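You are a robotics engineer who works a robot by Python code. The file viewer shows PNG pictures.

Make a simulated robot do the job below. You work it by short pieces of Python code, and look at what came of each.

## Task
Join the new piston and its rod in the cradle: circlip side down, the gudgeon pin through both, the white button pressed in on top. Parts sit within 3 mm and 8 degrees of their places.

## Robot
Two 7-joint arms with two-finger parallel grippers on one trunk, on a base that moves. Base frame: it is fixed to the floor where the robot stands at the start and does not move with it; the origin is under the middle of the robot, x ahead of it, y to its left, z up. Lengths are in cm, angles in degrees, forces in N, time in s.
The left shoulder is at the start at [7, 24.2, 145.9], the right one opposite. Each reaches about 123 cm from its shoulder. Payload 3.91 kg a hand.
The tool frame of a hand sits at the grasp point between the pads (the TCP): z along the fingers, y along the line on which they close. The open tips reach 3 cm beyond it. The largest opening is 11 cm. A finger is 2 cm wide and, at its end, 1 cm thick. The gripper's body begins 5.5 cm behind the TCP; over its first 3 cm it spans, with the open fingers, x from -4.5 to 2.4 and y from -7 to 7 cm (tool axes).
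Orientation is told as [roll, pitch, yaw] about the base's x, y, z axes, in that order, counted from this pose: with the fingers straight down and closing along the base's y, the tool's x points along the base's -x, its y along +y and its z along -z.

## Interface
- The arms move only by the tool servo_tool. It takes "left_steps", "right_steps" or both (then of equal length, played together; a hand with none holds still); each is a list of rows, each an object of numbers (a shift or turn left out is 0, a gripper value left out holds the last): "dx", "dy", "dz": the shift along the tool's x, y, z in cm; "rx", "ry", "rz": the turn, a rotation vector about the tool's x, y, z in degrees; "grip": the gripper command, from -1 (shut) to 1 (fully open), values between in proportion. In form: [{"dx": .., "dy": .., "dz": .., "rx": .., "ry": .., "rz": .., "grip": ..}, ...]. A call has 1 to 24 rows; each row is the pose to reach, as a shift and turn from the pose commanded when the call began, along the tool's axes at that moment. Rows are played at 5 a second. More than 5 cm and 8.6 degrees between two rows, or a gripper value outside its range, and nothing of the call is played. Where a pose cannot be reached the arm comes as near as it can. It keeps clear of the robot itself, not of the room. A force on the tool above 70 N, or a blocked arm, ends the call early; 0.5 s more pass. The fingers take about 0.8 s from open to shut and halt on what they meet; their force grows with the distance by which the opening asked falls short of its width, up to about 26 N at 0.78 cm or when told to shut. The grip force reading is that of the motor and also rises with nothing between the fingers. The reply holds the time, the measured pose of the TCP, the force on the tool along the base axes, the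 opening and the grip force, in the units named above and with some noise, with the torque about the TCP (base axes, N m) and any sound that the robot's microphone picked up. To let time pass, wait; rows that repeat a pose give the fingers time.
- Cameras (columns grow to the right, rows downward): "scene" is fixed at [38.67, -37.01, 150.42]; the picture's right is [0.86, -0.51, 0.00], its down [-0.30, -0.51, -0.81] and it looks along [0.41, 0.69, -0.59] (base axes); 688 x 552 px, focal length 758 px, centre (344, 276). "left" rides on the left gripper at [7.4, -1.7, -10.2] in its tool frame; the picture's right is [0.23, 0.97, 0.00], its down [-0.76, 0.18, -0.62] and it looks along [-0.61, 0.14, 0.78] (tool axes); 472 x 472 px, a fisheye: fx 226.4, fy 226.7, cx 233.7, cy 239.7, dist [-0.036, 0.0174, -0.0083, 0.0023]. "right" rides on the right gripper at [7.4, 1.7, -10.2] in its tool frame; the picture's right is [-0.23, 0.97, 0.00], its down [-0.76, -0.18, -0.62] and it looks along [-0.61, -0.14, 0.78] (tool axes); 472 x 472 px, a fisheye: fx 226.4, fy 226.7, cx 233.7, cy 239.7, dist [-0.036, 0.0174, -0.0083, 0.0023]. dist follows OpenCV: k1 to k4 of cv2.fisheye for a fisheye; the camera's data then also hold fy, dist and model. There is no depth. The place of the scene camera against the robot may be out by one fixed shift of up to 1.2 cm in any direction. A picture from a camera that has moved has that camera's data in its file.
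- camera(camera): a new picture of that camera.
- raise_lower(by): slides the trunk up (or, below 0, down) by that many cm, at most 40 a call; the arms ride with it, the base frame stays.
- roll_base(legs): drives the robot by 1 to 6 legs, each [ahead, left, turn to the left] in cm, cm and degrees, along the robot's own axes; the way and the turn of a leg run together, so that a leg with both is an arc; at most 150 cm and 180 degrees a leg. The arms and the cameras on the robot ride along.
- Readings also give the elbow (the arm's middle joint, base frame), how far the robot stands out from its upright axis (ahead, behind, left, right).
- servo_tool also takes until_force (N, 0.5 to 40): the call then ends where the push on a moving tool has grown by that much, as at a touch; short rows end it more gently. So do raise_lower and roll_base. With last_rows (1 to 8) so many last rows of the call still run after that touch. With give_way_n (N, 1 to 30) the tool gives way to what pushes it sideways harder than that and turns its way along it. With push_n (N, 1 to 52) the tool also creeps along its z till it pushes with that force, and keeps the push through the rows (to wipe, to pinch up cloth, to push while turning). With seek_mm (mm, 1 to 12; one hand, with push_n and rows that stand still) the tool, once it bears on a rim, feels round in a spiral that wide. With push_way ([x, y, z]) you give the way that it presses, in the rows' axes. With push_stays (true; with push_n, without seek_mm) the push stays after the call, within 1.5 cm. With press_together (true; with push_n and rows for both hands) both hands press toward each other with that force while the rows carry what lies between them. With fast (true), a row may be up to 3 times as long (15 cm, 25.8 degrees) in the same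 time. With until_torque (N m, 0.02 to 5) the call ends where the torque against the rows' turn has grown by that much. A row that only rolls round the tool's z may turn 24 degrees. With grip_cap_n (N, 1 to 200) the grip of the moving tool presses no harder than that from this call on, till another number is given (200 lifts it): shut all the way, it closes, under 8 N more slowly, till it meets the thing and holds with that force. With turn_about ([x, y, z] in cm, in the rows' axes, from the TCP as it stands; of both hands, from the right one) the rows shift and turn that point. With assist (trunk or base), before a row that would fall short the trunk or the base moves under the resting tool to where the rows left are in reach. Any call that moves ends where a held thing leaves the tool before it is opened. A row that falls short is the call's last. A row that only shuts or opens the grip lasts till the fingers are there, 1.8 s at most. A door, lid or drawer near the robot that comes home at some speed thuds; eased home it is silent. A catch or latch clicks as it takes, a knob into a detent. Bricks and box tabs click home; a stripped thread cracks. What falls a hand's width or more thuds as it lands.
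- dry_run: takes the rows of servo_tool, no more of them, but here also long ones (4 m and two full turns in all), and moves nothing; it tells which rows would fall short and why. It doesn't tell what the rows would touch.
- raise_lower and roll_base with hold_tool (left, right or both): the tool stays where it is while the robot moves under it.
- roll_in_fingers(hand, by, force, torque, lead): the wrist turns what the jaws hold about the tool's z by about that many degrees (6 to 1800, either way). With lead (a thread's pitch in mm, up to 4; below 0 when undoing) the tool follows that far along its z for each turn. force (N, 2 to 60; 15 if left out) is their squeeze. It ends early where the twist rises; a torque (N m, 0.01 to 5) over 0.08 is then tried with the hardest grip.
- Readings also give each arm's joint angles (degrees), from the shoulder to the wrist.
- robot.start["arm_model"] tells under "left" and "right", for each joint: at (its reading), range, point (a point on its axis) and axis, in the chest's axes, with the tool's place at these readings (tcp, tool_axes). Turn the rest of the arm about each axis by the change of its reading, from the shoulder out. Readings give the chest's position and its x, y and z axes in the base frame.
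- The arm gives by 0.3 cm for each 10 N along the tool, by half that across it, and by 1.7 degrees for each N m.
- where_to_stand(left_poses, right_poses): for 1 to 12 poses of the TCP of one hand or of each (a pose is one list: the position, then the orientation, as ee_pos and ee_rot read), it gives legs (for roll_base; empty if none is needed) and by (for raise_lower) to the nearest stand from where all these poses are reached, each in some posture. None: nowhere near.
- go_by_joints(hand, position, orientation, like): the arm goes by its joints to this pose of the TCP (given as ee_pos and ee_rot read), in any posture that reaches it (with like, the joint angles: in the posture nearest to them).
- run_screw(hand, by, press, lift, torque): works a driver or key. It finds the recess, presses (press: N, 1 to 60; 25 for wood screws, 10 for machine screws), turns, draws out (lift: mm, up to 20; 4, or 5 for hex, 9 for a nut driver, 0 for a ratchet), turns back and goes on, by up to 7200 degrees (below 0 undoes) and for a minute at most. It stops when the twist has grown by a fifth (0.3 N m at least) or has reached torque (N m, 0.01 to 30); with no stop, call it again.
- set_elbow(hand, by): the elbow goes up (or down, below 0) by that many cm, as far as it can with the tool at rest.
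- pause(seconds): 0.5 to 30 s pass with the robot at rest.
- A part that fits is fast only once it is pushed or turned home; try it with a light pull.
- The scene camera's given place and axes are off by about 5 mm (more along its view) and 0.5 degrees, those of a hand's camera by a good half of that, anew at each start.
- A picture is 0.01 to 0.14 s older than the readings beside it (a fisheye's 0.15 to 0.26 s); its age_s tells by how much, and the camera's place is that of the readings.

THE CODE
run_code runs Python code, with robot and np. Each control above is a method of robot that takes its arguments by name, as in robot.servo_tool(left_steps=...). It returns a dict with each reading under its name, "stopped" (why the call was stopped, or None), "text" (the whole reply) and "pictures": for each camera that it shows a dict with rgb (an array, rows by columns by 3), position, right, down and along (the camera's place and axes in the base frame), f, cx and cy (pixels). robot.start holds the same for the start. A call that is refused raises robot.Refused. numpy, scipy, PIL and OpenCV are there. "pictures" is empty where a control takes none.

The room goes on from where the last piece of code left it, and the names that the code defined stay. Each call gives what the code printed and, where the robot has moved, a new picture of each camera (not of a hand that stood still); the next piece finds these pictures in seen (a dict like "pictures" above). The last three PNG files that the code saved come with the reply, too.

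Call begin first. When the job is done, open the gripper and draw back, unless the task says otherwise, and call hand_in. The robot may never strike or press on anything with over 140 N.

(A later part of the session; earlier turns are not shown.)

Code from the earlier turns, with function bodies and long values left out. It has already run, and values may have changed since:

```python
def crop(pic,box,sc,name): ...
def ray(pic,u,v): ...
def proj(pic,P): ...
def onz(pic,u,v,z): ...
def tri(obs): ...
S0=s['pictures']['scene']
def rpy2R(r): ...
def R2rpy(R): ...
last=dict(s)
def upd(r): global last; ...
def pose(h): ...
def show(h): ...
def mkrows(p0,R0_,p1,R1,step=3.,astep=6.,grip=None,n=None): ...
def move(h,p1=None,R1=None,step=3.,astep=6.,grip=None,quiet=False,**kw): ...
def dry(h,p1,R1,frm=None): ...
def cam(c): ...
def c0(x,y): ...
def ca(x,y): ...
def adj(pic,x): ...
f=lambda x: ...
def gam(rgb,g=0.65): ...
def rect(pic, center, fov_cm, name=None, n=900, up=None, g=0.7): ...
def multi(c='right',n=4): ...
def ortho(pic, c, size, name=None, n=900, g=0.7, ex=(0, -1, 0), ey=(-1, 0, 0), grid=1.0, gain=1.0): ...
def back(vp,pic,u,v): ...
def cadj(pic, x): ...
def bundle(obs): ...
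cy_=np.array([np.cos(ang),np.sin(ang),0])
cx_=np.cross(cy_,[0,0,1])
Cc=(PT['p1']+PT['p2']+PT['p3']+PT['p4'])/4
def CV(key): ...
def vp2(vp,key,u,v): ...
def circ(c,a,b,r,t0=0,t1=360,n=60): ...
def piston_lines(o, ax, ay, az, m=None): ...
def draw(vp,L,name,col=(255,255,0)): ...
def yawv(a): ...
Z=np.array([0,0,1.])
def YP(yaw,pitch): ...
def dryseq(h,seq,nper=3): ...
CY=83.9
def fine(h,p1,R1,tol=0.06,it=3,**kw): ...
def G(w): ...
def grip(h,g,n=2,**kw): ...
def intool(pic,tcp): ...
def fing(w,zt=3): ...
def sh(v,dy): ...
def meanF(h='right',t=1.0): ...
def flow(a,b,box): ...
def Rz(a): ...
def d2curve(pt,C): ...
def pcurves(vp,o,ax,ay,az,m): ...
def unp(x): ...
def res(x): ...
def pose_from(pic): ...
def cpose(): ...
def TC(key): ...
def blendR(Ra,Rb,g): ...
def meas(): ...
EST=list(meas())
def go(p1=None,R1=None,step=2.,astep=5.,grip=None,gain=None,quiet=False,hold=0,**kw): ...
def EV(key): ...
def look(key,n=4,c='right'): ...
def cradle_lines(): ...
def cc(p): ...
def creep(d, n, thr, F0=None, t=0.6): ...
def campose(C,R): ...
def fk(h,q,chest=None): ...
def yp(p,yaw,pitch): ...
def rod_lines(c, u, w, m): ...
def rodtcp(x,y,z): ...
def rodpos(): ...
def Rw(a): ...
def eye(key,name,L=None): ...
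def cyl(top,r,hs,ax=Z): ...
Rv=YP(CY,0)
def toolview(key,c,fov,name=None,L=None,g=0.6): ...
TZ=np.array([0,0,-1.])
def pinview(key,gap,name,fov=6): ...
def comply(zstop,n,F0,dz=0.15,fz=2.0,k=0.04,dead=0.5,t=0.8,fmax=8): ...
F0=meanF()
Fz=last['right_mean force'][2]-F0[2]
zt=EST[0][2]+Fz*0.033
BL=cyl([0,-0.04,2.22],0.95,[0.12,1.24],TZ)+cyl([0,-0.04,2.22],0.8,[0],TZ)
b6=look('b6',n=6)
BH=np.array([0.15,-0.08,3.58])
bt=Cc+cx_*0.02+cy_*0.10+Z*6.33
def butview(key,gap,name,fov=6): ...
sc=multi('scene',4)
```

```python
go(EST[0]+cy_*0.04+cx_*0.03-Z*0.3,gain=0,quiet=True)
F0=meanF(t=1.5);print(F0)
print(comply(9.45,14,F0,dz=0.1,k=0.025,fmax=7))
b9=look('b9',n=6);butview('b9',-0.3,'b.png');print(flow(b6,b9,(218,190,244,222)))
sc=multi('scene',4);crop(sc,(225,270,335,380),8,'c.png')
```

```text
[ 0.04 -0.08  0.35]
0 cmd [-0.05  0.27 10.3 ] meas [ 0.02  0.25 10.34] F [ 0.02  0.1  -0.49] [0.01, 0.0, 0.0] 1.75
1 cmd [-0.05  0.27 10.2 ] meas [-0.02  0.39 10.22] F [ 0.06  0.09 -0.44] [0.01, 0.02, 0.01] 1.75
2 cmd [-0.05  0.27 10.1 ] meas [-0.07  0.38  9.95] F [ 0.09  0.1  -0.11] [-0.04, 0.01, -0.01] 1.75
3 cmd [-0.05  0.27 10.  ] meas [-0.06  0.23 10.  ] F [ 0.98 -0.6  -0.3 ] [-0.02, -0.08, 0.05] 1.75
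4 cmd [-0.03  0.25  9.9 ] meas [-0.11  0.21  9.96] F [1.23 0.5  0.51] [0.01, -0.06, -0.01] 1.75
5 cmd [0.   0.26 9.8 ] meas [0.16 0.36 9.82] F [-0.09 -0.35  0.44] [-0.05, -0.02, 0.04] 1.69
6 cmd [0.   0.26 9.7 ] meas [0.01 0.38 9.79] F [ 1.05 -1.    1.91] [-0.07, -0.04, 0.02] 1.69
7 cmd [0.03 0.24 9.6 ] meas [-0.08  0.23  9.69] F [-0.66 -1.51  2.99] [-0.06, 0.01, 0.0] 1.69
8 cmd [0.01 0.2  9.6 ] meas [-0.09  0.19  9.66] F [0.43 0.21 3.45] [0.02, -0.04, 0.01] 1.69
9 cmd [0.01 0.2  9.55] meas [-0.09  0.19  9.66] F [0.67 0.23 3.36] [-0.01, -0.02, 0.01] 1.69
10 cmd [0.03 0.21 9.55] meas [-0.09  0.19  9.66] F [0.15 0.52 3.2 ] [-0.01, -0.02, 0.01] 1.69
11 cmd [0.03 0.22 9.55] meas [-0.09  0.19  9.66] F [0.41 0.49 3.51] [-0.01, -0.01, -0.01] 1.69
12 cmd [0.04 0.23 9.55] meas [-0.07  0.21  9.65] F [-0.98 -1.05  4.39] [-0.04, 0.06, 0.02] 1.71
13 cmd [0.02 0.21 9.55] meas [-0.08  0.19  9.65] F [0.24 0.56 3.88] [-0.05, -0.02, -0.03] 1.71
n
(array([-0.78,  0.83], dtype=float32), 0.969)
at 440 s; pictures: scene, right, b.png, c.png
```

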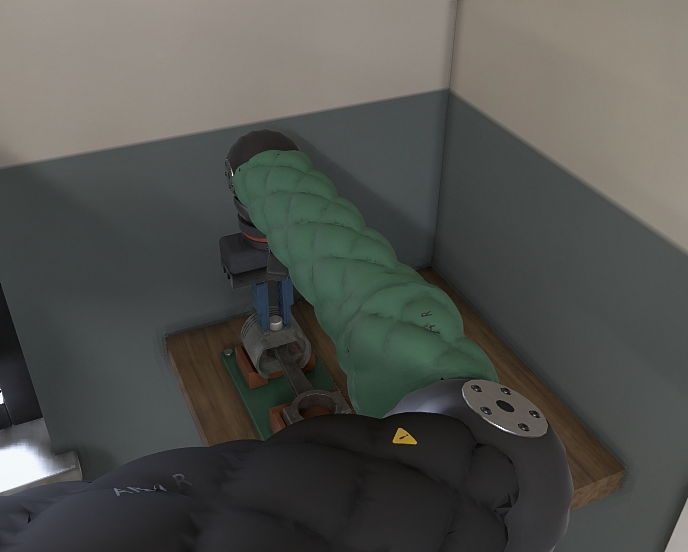

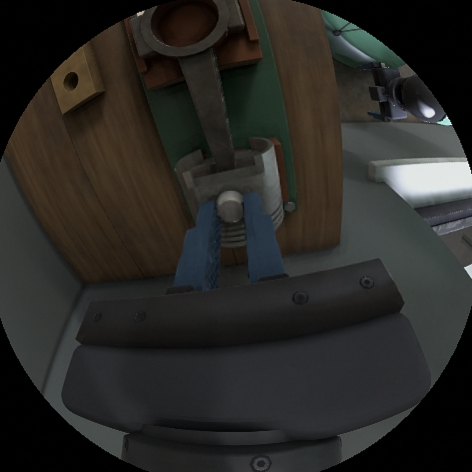

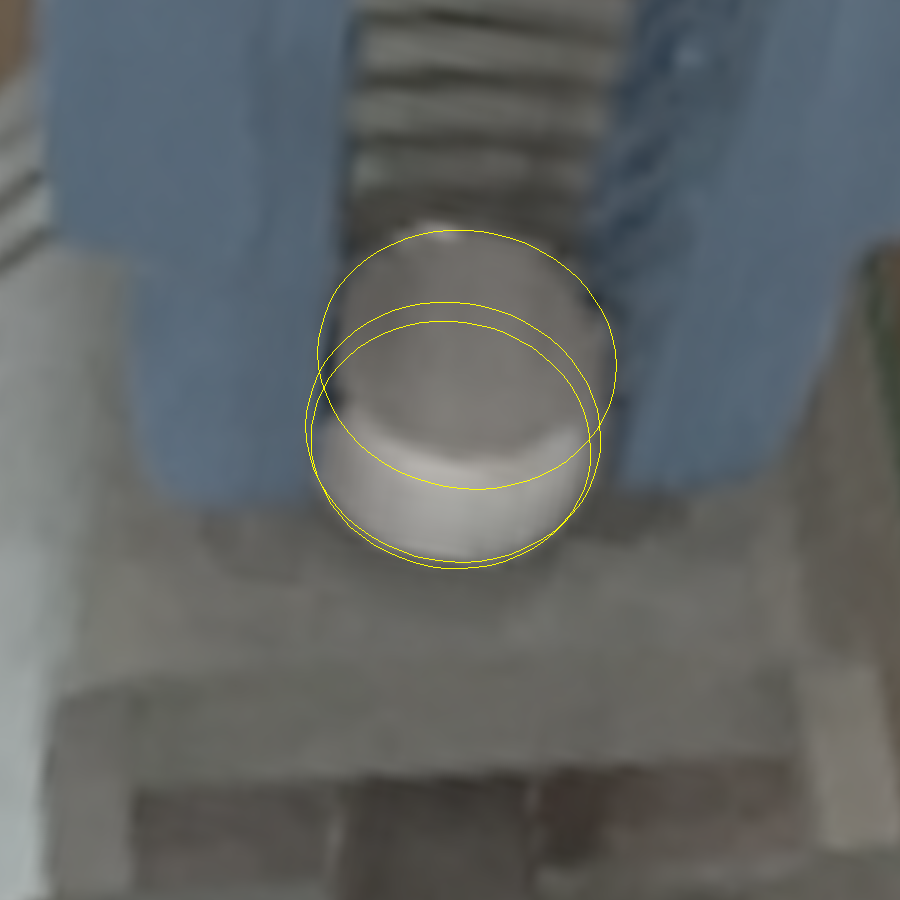

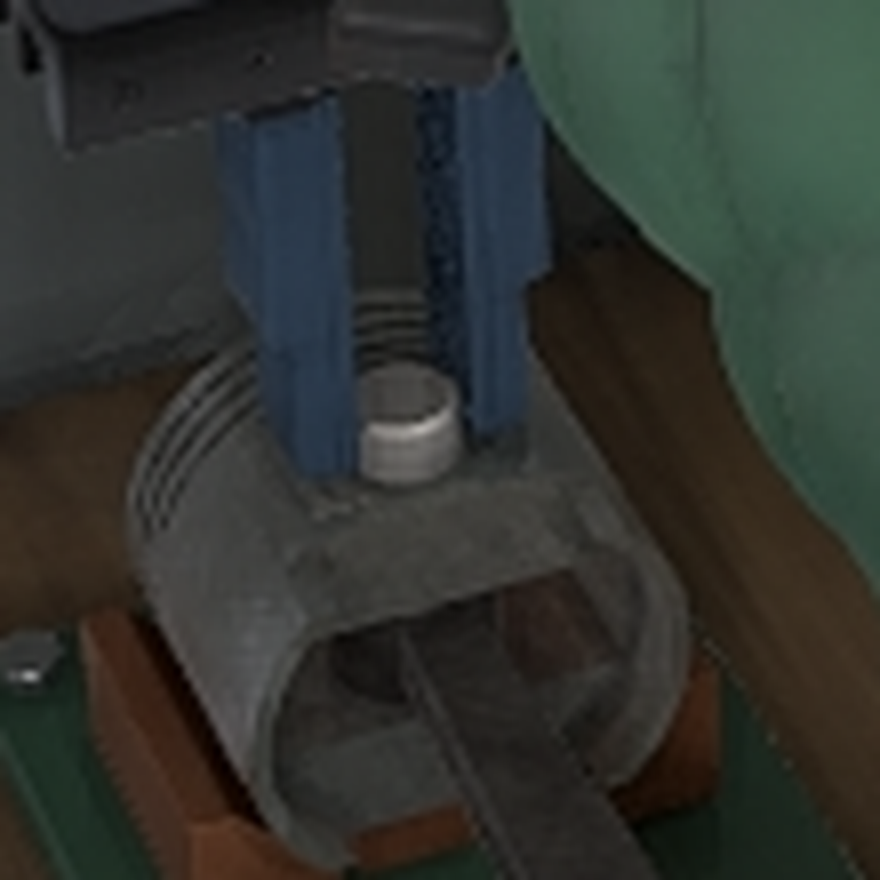

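```python
def extra(r): return [l for l in r['text'].split('\n') if not l.startswith(('left_','right_','right j','left j','clock','trunk','robot x','stands','chest'))]
for i in range(8):
    r=go(EST[0]-Z*0.08,gain=0,quiet=True);ex=extra(r)
    F=meanF(t=0.8)-F0;pm,_=meas()
    print(i,'cmd',cc(EST[0]),'meas',cc(pm),'F',np.array([F@cx_,F@cy_,F[2]]),last['right_moment'],last['right_gripper_width'],r['stopped'],ex,extra(last))
    if F[2]>16 or cc(pm)[2]<9.38:break
b10=look('b10',n=6);butview('b10',-0.5,'b.png')
sc=multi('scene',4);crop(sc,(225,270,335,380),8,'c.png')
```

```text
0 cmd [0.02 0.22 9.47] meas [0.06 0.21 9.52] F [-1.58  2.05  4.46] [0.04, 0.06, 0.02] 1.71 None [] []
1 cmd [0.02 0.22 9.39] meas [0.07 0.21 9.49] F [-2.1   2.57  5.06] [0.06, 0.07, 0.04] 1.71 None [] []
2 cmd [0.02 0.22 9.31] meas [0.08 0.23 9.54] F [-2.03  2.06  5.79] [0.07, 0.06, 0.0] 1.71 None [] []
3 cmd [0.02 0.22 9.23] meas [0.1  0.25 9.52] F [-1.93  1.88  7.2 ] [0.06, 0.04, -0.01] 1.71 None [] []
4 cmd [0.02 0.22 9.15] meas [0.07 0.24 9.44] F [-0.02  1.03  8.25] [-0.04, 0.03, -0.02] 1.71 None [] []
5 cmd [0.02 0.22 9.07] meas [0.07 0.24 9.44] F [-0.22  1.17  8.17] [0.02, 0.01, -0.01] 1.71 None [] []
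6 cmd [0.02 0.22 8.99] meas [-0.    0.28  9.3 ] F [-2.18  1.78  8.48] [0.02, 0.04, -0.02] 1.71 None [] []
at 449 s; pictures: scene, right, b.png, c.png
```

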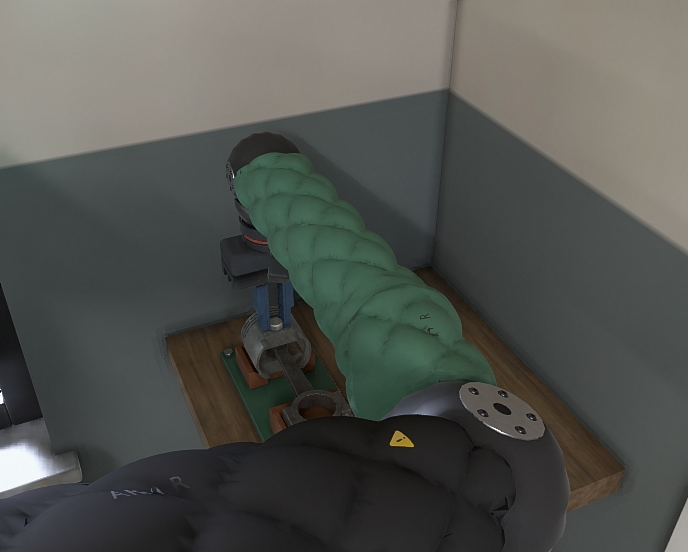

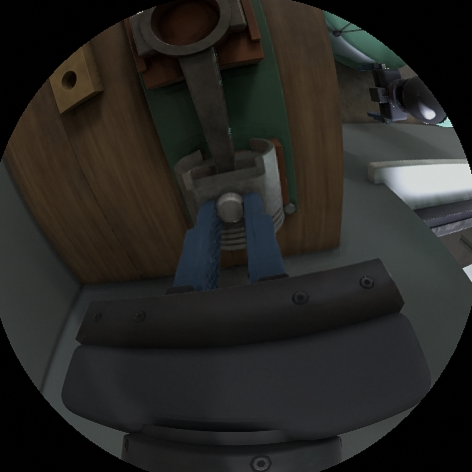

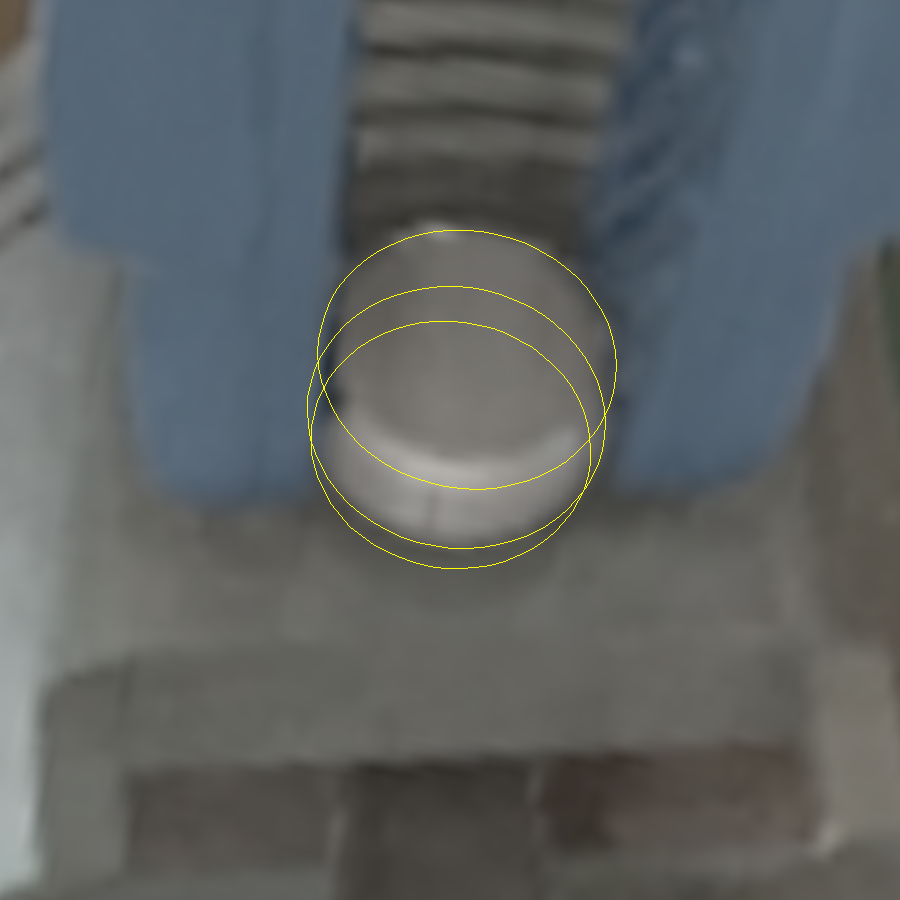

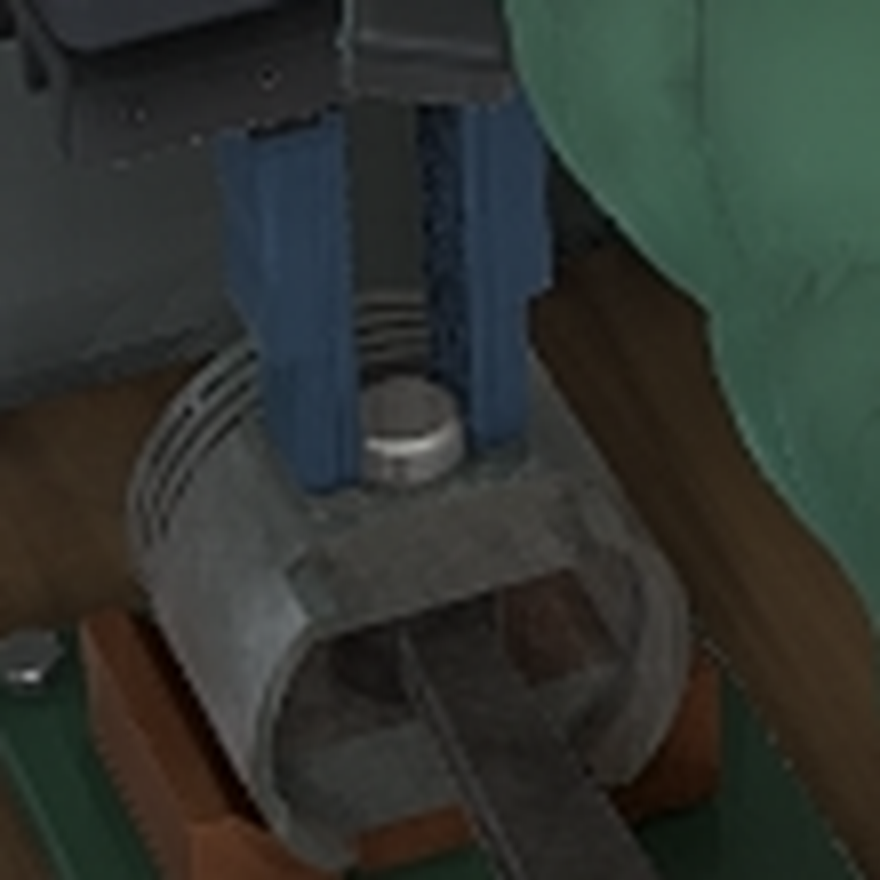

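```python
go(EST[0]+Z*0.26-cx_*0.03+cy_*0.02,gain=0,quiet=True);print(meanF())
upd(robot.servo_tool(right_steps=[{'grip':G(2.1)},{'grip':G(2.5)},{'grip':G(3.2)},{'grip':G(3.2)}]))
c1=look('c1',n=6);toolview('c1',[0,0,3],6,'a.png')
go(EST[0]+Z*2.0,step=0.5)
grip('right',G(0.15),3)
go(Cc+cx_*0.0+cy_*0.08+Z*10.5,Rv,step=0.4)
F0=meanF(t=1.5)
log=[]
for i in range(24):
    r=go(EST[0]-Z*0.1,gain=0,quiet=True);ex=extra(r)
    F=meanF(t=0.7)-F0;pm,_=meas();log.append((cc(EST[0])[2],F[2]))
    print(i,'cmd',cc(EST[0]),'meas',cc(pm),'F',np.array([F@cx_,F@cy_,F[2]]),'z',round(cc(EST[0])[2]+0.03*F[2],2),last['right_gripper_width'],r['stopped'],ex,extra(last))
    if F[2]>24 or r['stopped']:break
sc=multi('scene',4);crop(sc,(225,270,335,380),8,'c.png')
```

```text
[0.54 1.44 3.87]
est [70.55 31.84 93.7 ] [ 0.    0.   84.01] | right pos [70.52 31.94 93.68] rot [ 0.1  0.  84.3] F [0.4, -0.5, 0.4] M [-0.03, -0.02, 0.01] w 3.25 gf 0.1 q [67.5, -3.5, -89.4, 77.4, 67.4, -86.8, -2.9] elb [59.18, -17.2, 117.1] stopped None
right pos [70.49 31.94 93.64] rot [ 0.2  0.  84.3] F [-0.1, 0.2, 0.0] M [0.01, 0.0, 0.01] w 0.0 gf 17.9 q [67.4, -3.5, -89.4, 77.3, 67.4, -86.9, -2.9] elb [59.18, -17.2, 117.1] stopped None
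est [70.52 31.64 92.95] [ 0.05  0.02 84.02] | right pos [70.46 31.59 92.87] rot [ 0.2  0.  84.3] F [-0.4, 0.4, 0.4] M [0.02, 0.0, 0.0] w 0.0 gf 18.9 q [67.0, -3.3, -89.6, 77.3, 67.1, -86.5, -3.0] elb [58.86, -17.62, 117.01] stopped None
0 cmd [-0.01  0.05 10.38] meas [ 0.07 -0.01 10.38] F [-0.2   0.1  -0.46] z 10.37 0.0 None [] []
1 cmd [-0.01  0.05 10.28] meas [ 0.03 -0.01 10.23] F [ 0.06 -0.03  0.04] z 10.28 0.0 None [] []
2 cmd [-0.01  0.05 10.18] meas [ 0.03 -0.01 10.24] F [ 0.27  0.15 -0.11] z 10.18 0.0 None [] []
3 cmd [-0.01  0.05 10.08] meas [ 0.08 -0.03 10.01] F [ 0.29 -0.16  1.32] z 10.12 0.0 None [] []
4 cmd [-0.01  0.05  9.98] meas [ 0.08 -0.03 10.01] F [ 0.06 -0.38  1.36] z 10.02 0.0 None [] []
5 cmd [-0.01  0.05  9.88] meas [ 0.06 -0.04 10.02] F [ 0.83 -1.14  4.65] z 10.02 0.0 None [] []
6 cmd [-0.01  0.05  9.78] meas [ 0.06 -0.04 10.  ] F [ 0.44 -2.1   6.37] z 9.97 0.0 None [] []
7 cmd [-0.01  0.05  9.68] meas [ 0.03 -0.01  9.95] F [ 0.27 -1.95  6.96] z 9.89 0.0 None [] []
8 cmd [-0.01  0.05  9.58] meas [0.06 0.04 9.85] F [ 0.22 -2.61  7.12] z 9.79 0.0 None ['heard: snap'] []
9 cmd [-0.01  0.05  9.48] meas [ 0.13 -0.04  9.76] F [-1.77 -2.04  7.  ] z 9.69 0.0 None [] []
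10 cmd [-0.01  0.05  9.38] meas [ 0.11 -0.02  9.76] F [-0.14 -2.73  9.33] z 9.66 0.0 None [] []
11 cmd [-0.01  0.05  9.28] meas [0.11 0.05 9.74] F [ 1.04 -1.86 12.52] z 9.66 0.0 None [] []
12 cmd [-0.01  0.05  9.18] meas [ 0.14 -0.01  9.68] F [-2.66 -3.   13.94] z 9.6 0.0 None [] []
13 cmd [-0.01  0.05  9.08] meas [ 0.08 -0.    9.7 ] F [-1.16 -1.62 16.  ] z 9.56 0.0 None [] []
14 cmd [-0.01  0.05  8.98] meas [ 0.07 -0.01  9.7 ] F [-0.79 -0.6  18.06] z 9.52 0.0 None [] []
15 cmd [-0.01  0.05  8.88] meas [ 0.07 -0.01  9.7 ] F [-0.89 -1.21 20.61] z 9.5 0.0 None [] []
16 cmd [-0.01  0.05  8.78] meas [0.09 0.02 9.7 ] F [-3.15 -4.6  23.11] z 9.47 0.0 None [] []
17 cmd [-0.01  0.05  8.68] meas [0.14 0.02 9.69] F [-3.54 -5.32 25.88] z 9.46 0.0 None [] []
at 477 s; pictures: scene, right, a.png, c.png
```

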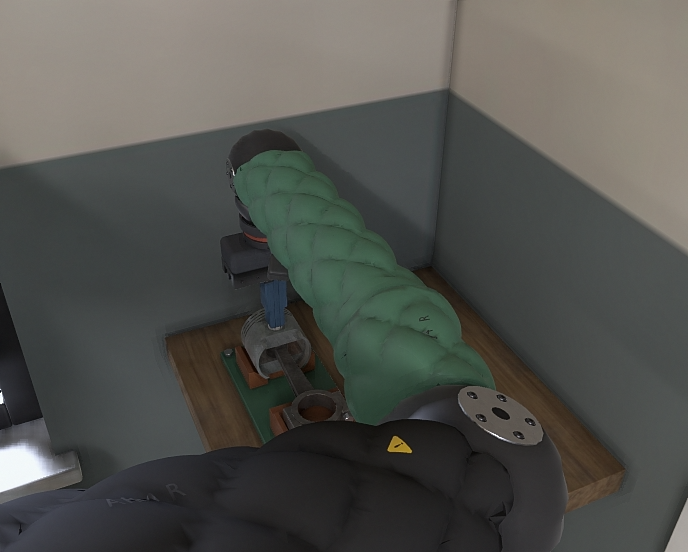

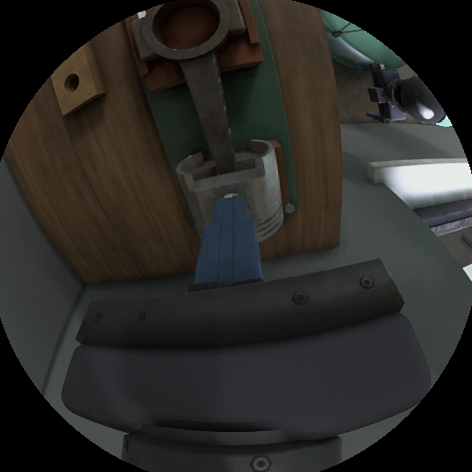

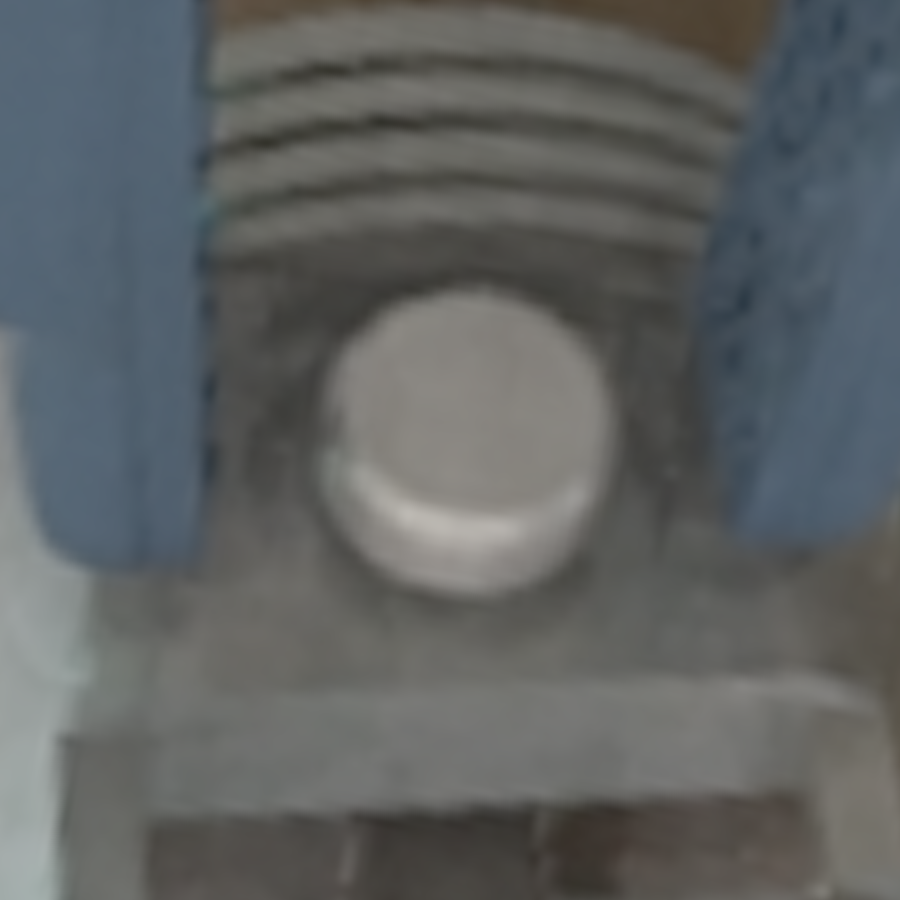

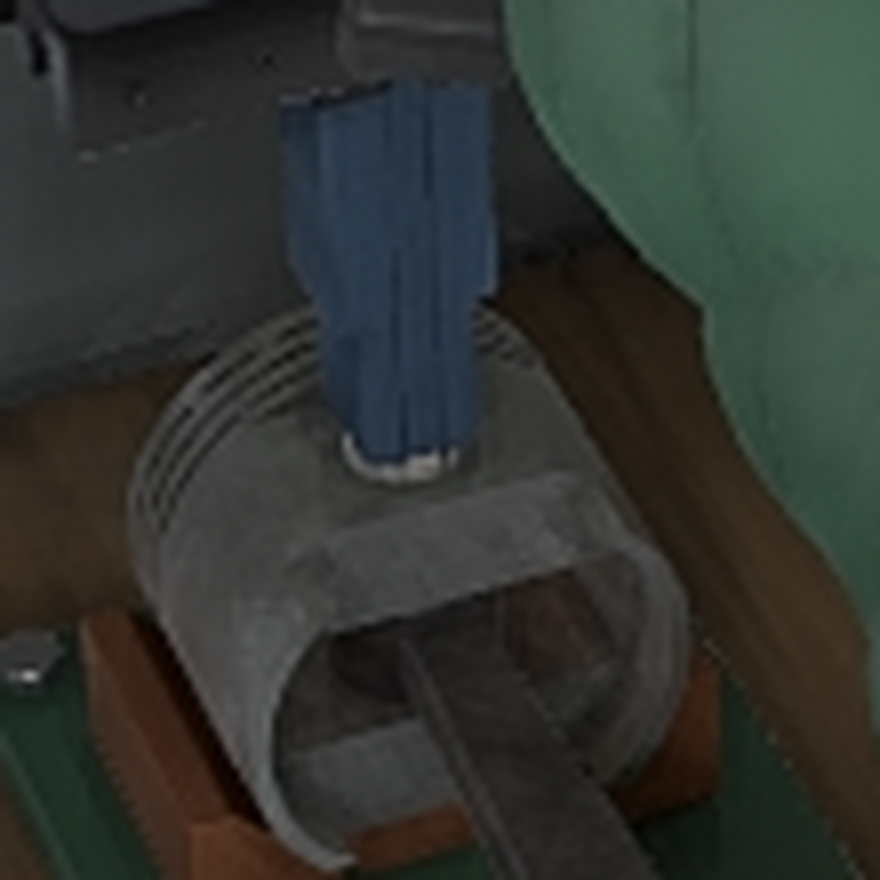

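```python
go(EST[0]+Z*1.3,step=0.25,gain=0,quiet=True)
go(EST[0]+Z*4,step=1)
grip('right',1,3)
Rl=YP(CY,20)
go(campose(Cc+Z*25-cy_*4,Rl),Rl,step=1.5)
f1=look('f1',n=8)
L=cradle_lines()[4:]+[circ(Cc+Z*6.75,cx_,cy_,0.95),circ(Cc+Z*4.1-cy_*13.6,cx_,cy_,2.25),circ(Cc+Z*4.1-cy_*13.6,cx_,cy_,3.05)]
draw(rect(f1,Cc-cy_*7+Z*3,30,up=cy_,g=0.6),L,'a.png')
Rs=YP(CY,-40)
go(Cc-cy_*9+Z*11,Rs,step=1.5)
f2=look('f2',n=8);rect(f2,Cc+Z*4,11,'b.png',up=Z,g=0.6)
```

```text
est [70.54 31.63 96.43] [ 0.03  0.02 83.99] | right pos [70.55 31.63 96.39] rot [ 0.   0.1 83.9] F [-1.0, -0.4, -0.5] M [0.02, 0.0, 0.0] w 0.0 gf 18.2 q [68.9, -3.0, -88.4, 79.2, 68.4, -88.6, -1.6] elb [59.44, -17.54, 118.43] stopped None
right pos [70.53 31.64 96.35] rot [ 0.1  0.1 83.9] F [0.2, -0.1, -1.4] M [0.0, 0.01, 0.0] w 10.98 gf 0.1 q [68.9, -3.0, -88.3, 79.2, 68.4, -88.6, -1.6] elb [59.44, -17.54, 118.43] stopped None
est [72.28 30.91 95.26] [-0.23 19.97 83.85] | right pos [72.24 30.91 95.31] rot [-0.4 20.  83.8] F [-0.9, -0.7, -0.1] M [-0.03, -0.01, -0.01] w 10.98 gf 0.1 q [71.7, -10.4, -93.5, 66.9, 71.1, -102.5, -5.0] elb [59.37, -10.86, 121.1] stopped None
est [69.51 22.65 93.43] [ -0.   -39.91  83.89] | right pos [69.47 22.67 93.47] rot [  0.  -39.8  83.9] F [0.7, 0.4, -0.1] M [0.0, 0.03, 0.0] w 10.98 gf 0.1 q [54.1, 17.9, -79.0, 98.1, 62.3, -53.7, -9.9] elb [52.49, -37.29, 107.67] stopped None
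at 486 s; pictures: scene, right, a.png, b.png
```

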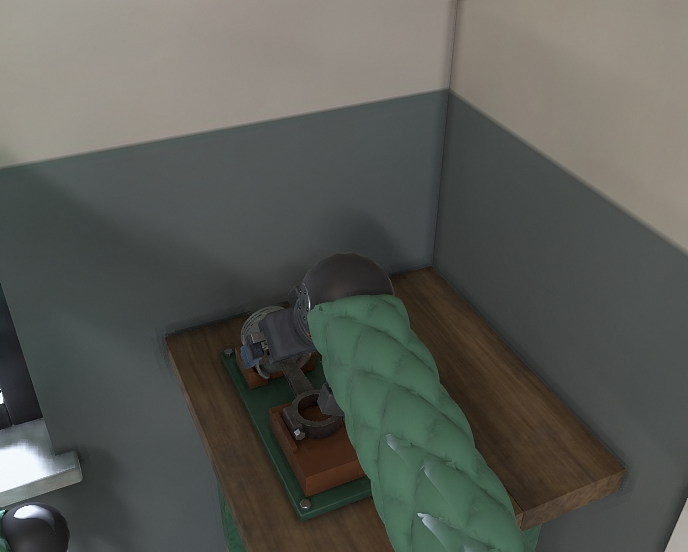

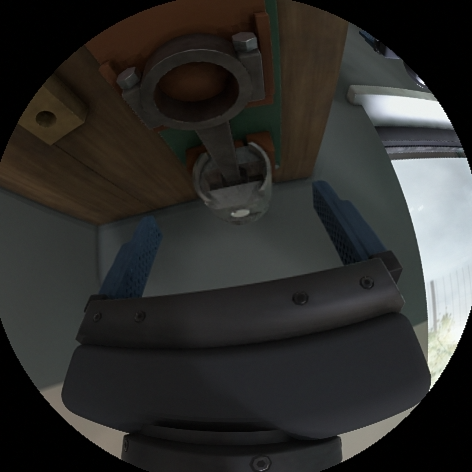

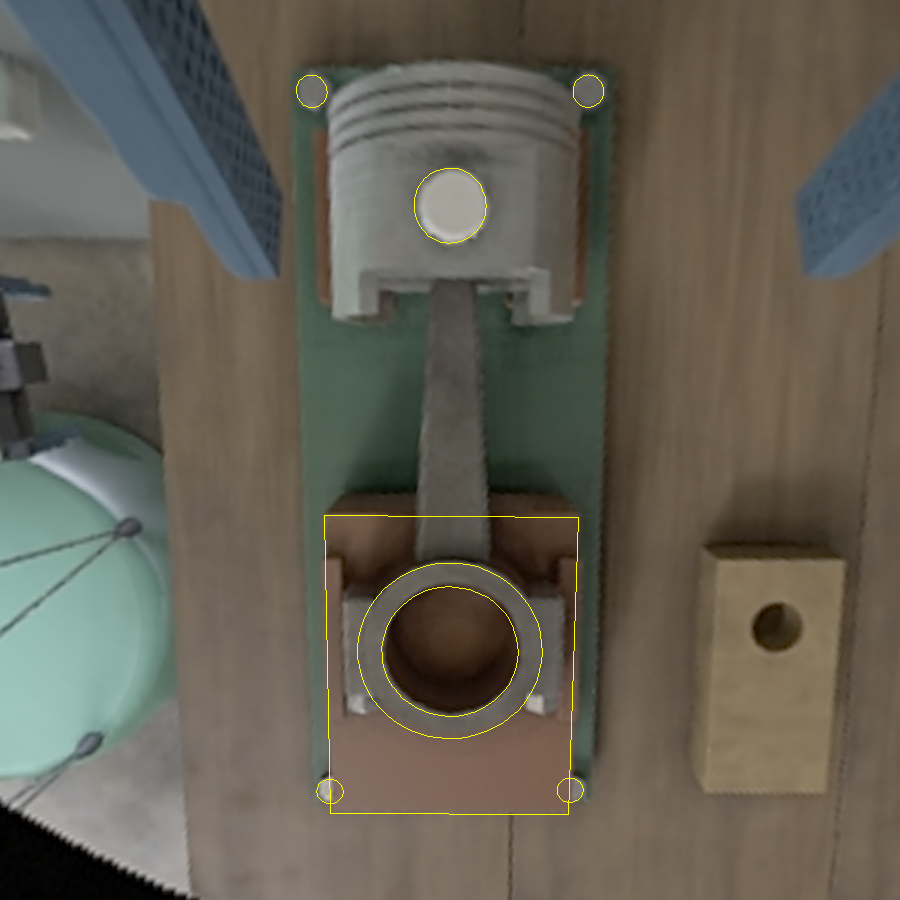

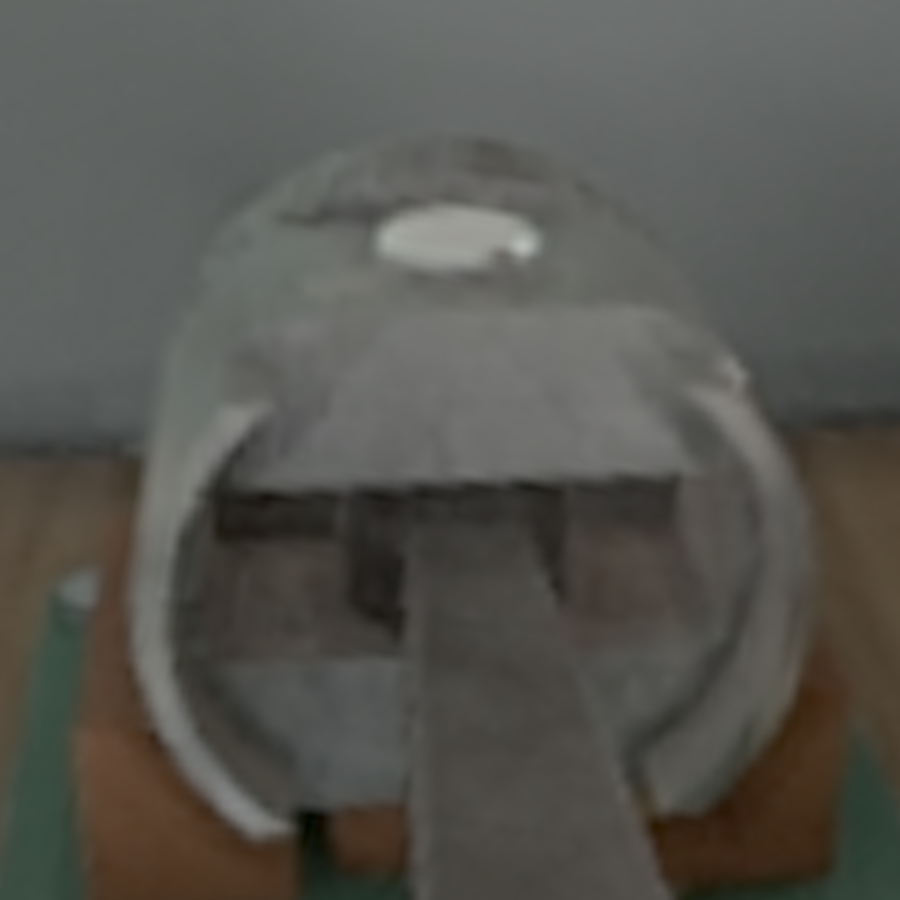

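```python
go(EST[0]+[0,-4,9],YP(CY,-15),step=1.5)
go([66,-14,108],YP(30,0))
r=upd(robot.set_elbow(hand='right',by=-8));show('right')
upd(robot.pause(seconds=3))
sc=multi('scene',6);crop(sc,(200,280,480,530),4,'c.png')
print(flow(S0,sc,(385,420,470,470)))
```

```text
est [ 69.51  18.62 102.4 ] [  0.12 -15.18  83.76] | right pos [ 69.53  18.62 102.39] rot [  0.2 -15.3  83.7] F [0.3, 0.3, -1.0] M [0.01, -0.01, 0.0] w 10.98 gf 0.0 q [67.5, 16.0, -82.1, 101.2, 69.1, -79.9, -0.9] elb [58.54, -35.62, 118.02] stopped None
est [ 66.1  -14.13 108.05] [-0.    0.01 29.97] | right pos [ 66.09 -14.32 108.13] rot [ 0.   0.  29.9] F [-0.2, -0.4, 0.1] M [0.01, 0.02, -0.01] w 10.98 gf 0.1 q [68.0, 45.8, -76.0, 120.8, 75.6, -95.9, 42.6] elb [47.2, -60.44, 123.24] stopped None
right pos [ 66.1  -14.29 108.15] rot [ 0.   0.1 30. ] F [-0.8, 0.6, -0.7] M [-0.02, -0.01, 0.01] w 10.98 gf 0.1 q [57.1, 42.9, -63.2, 120.7, 70.6, -104.1, 39.7] elb [45.22, -58.58, 116.47] stopped None
(array([0.43, 7.84], dtype=float32), 0.49)
at 497 s; pictures: scene, right, c.png
```

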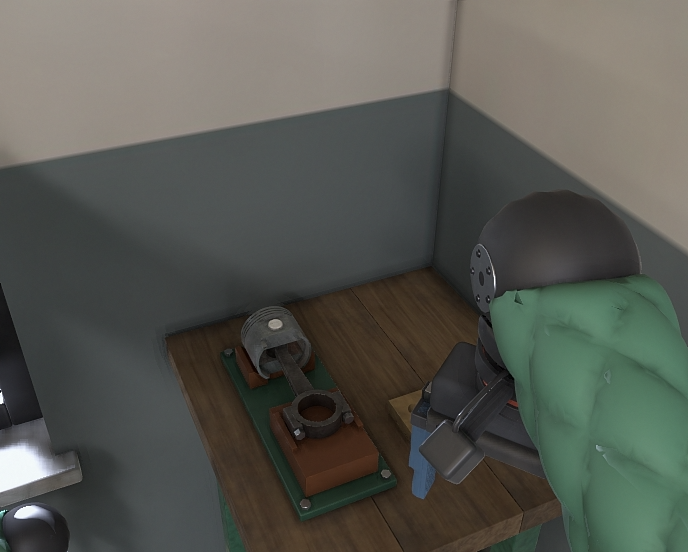

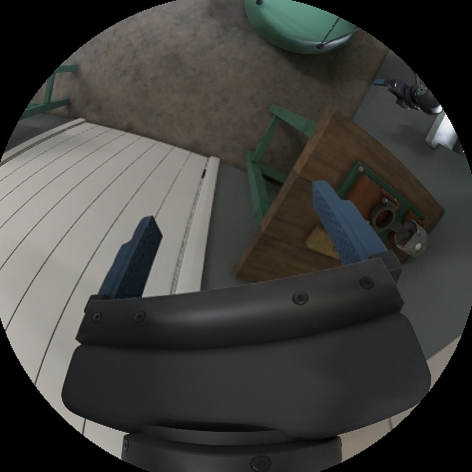

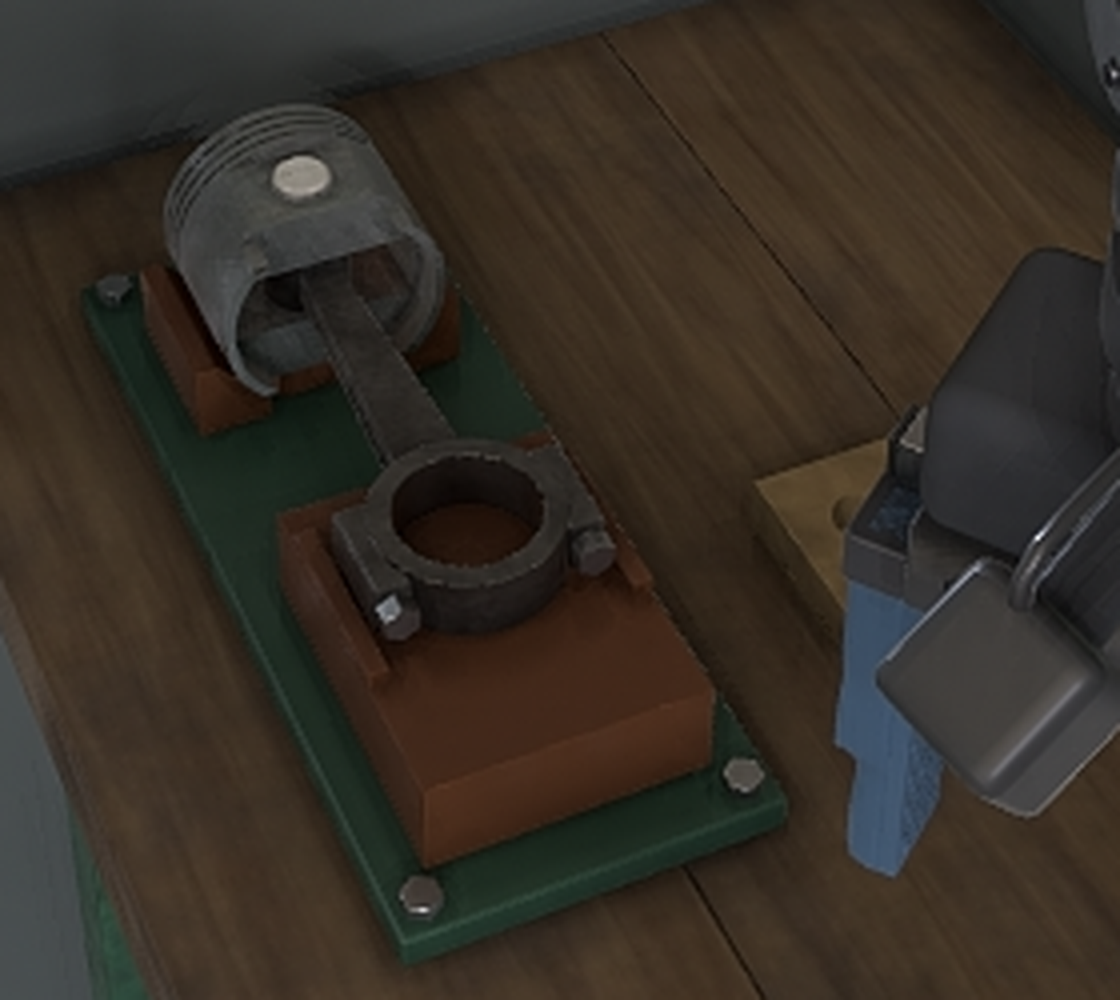

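Request:
hand_in()

```text
Handed in.
```

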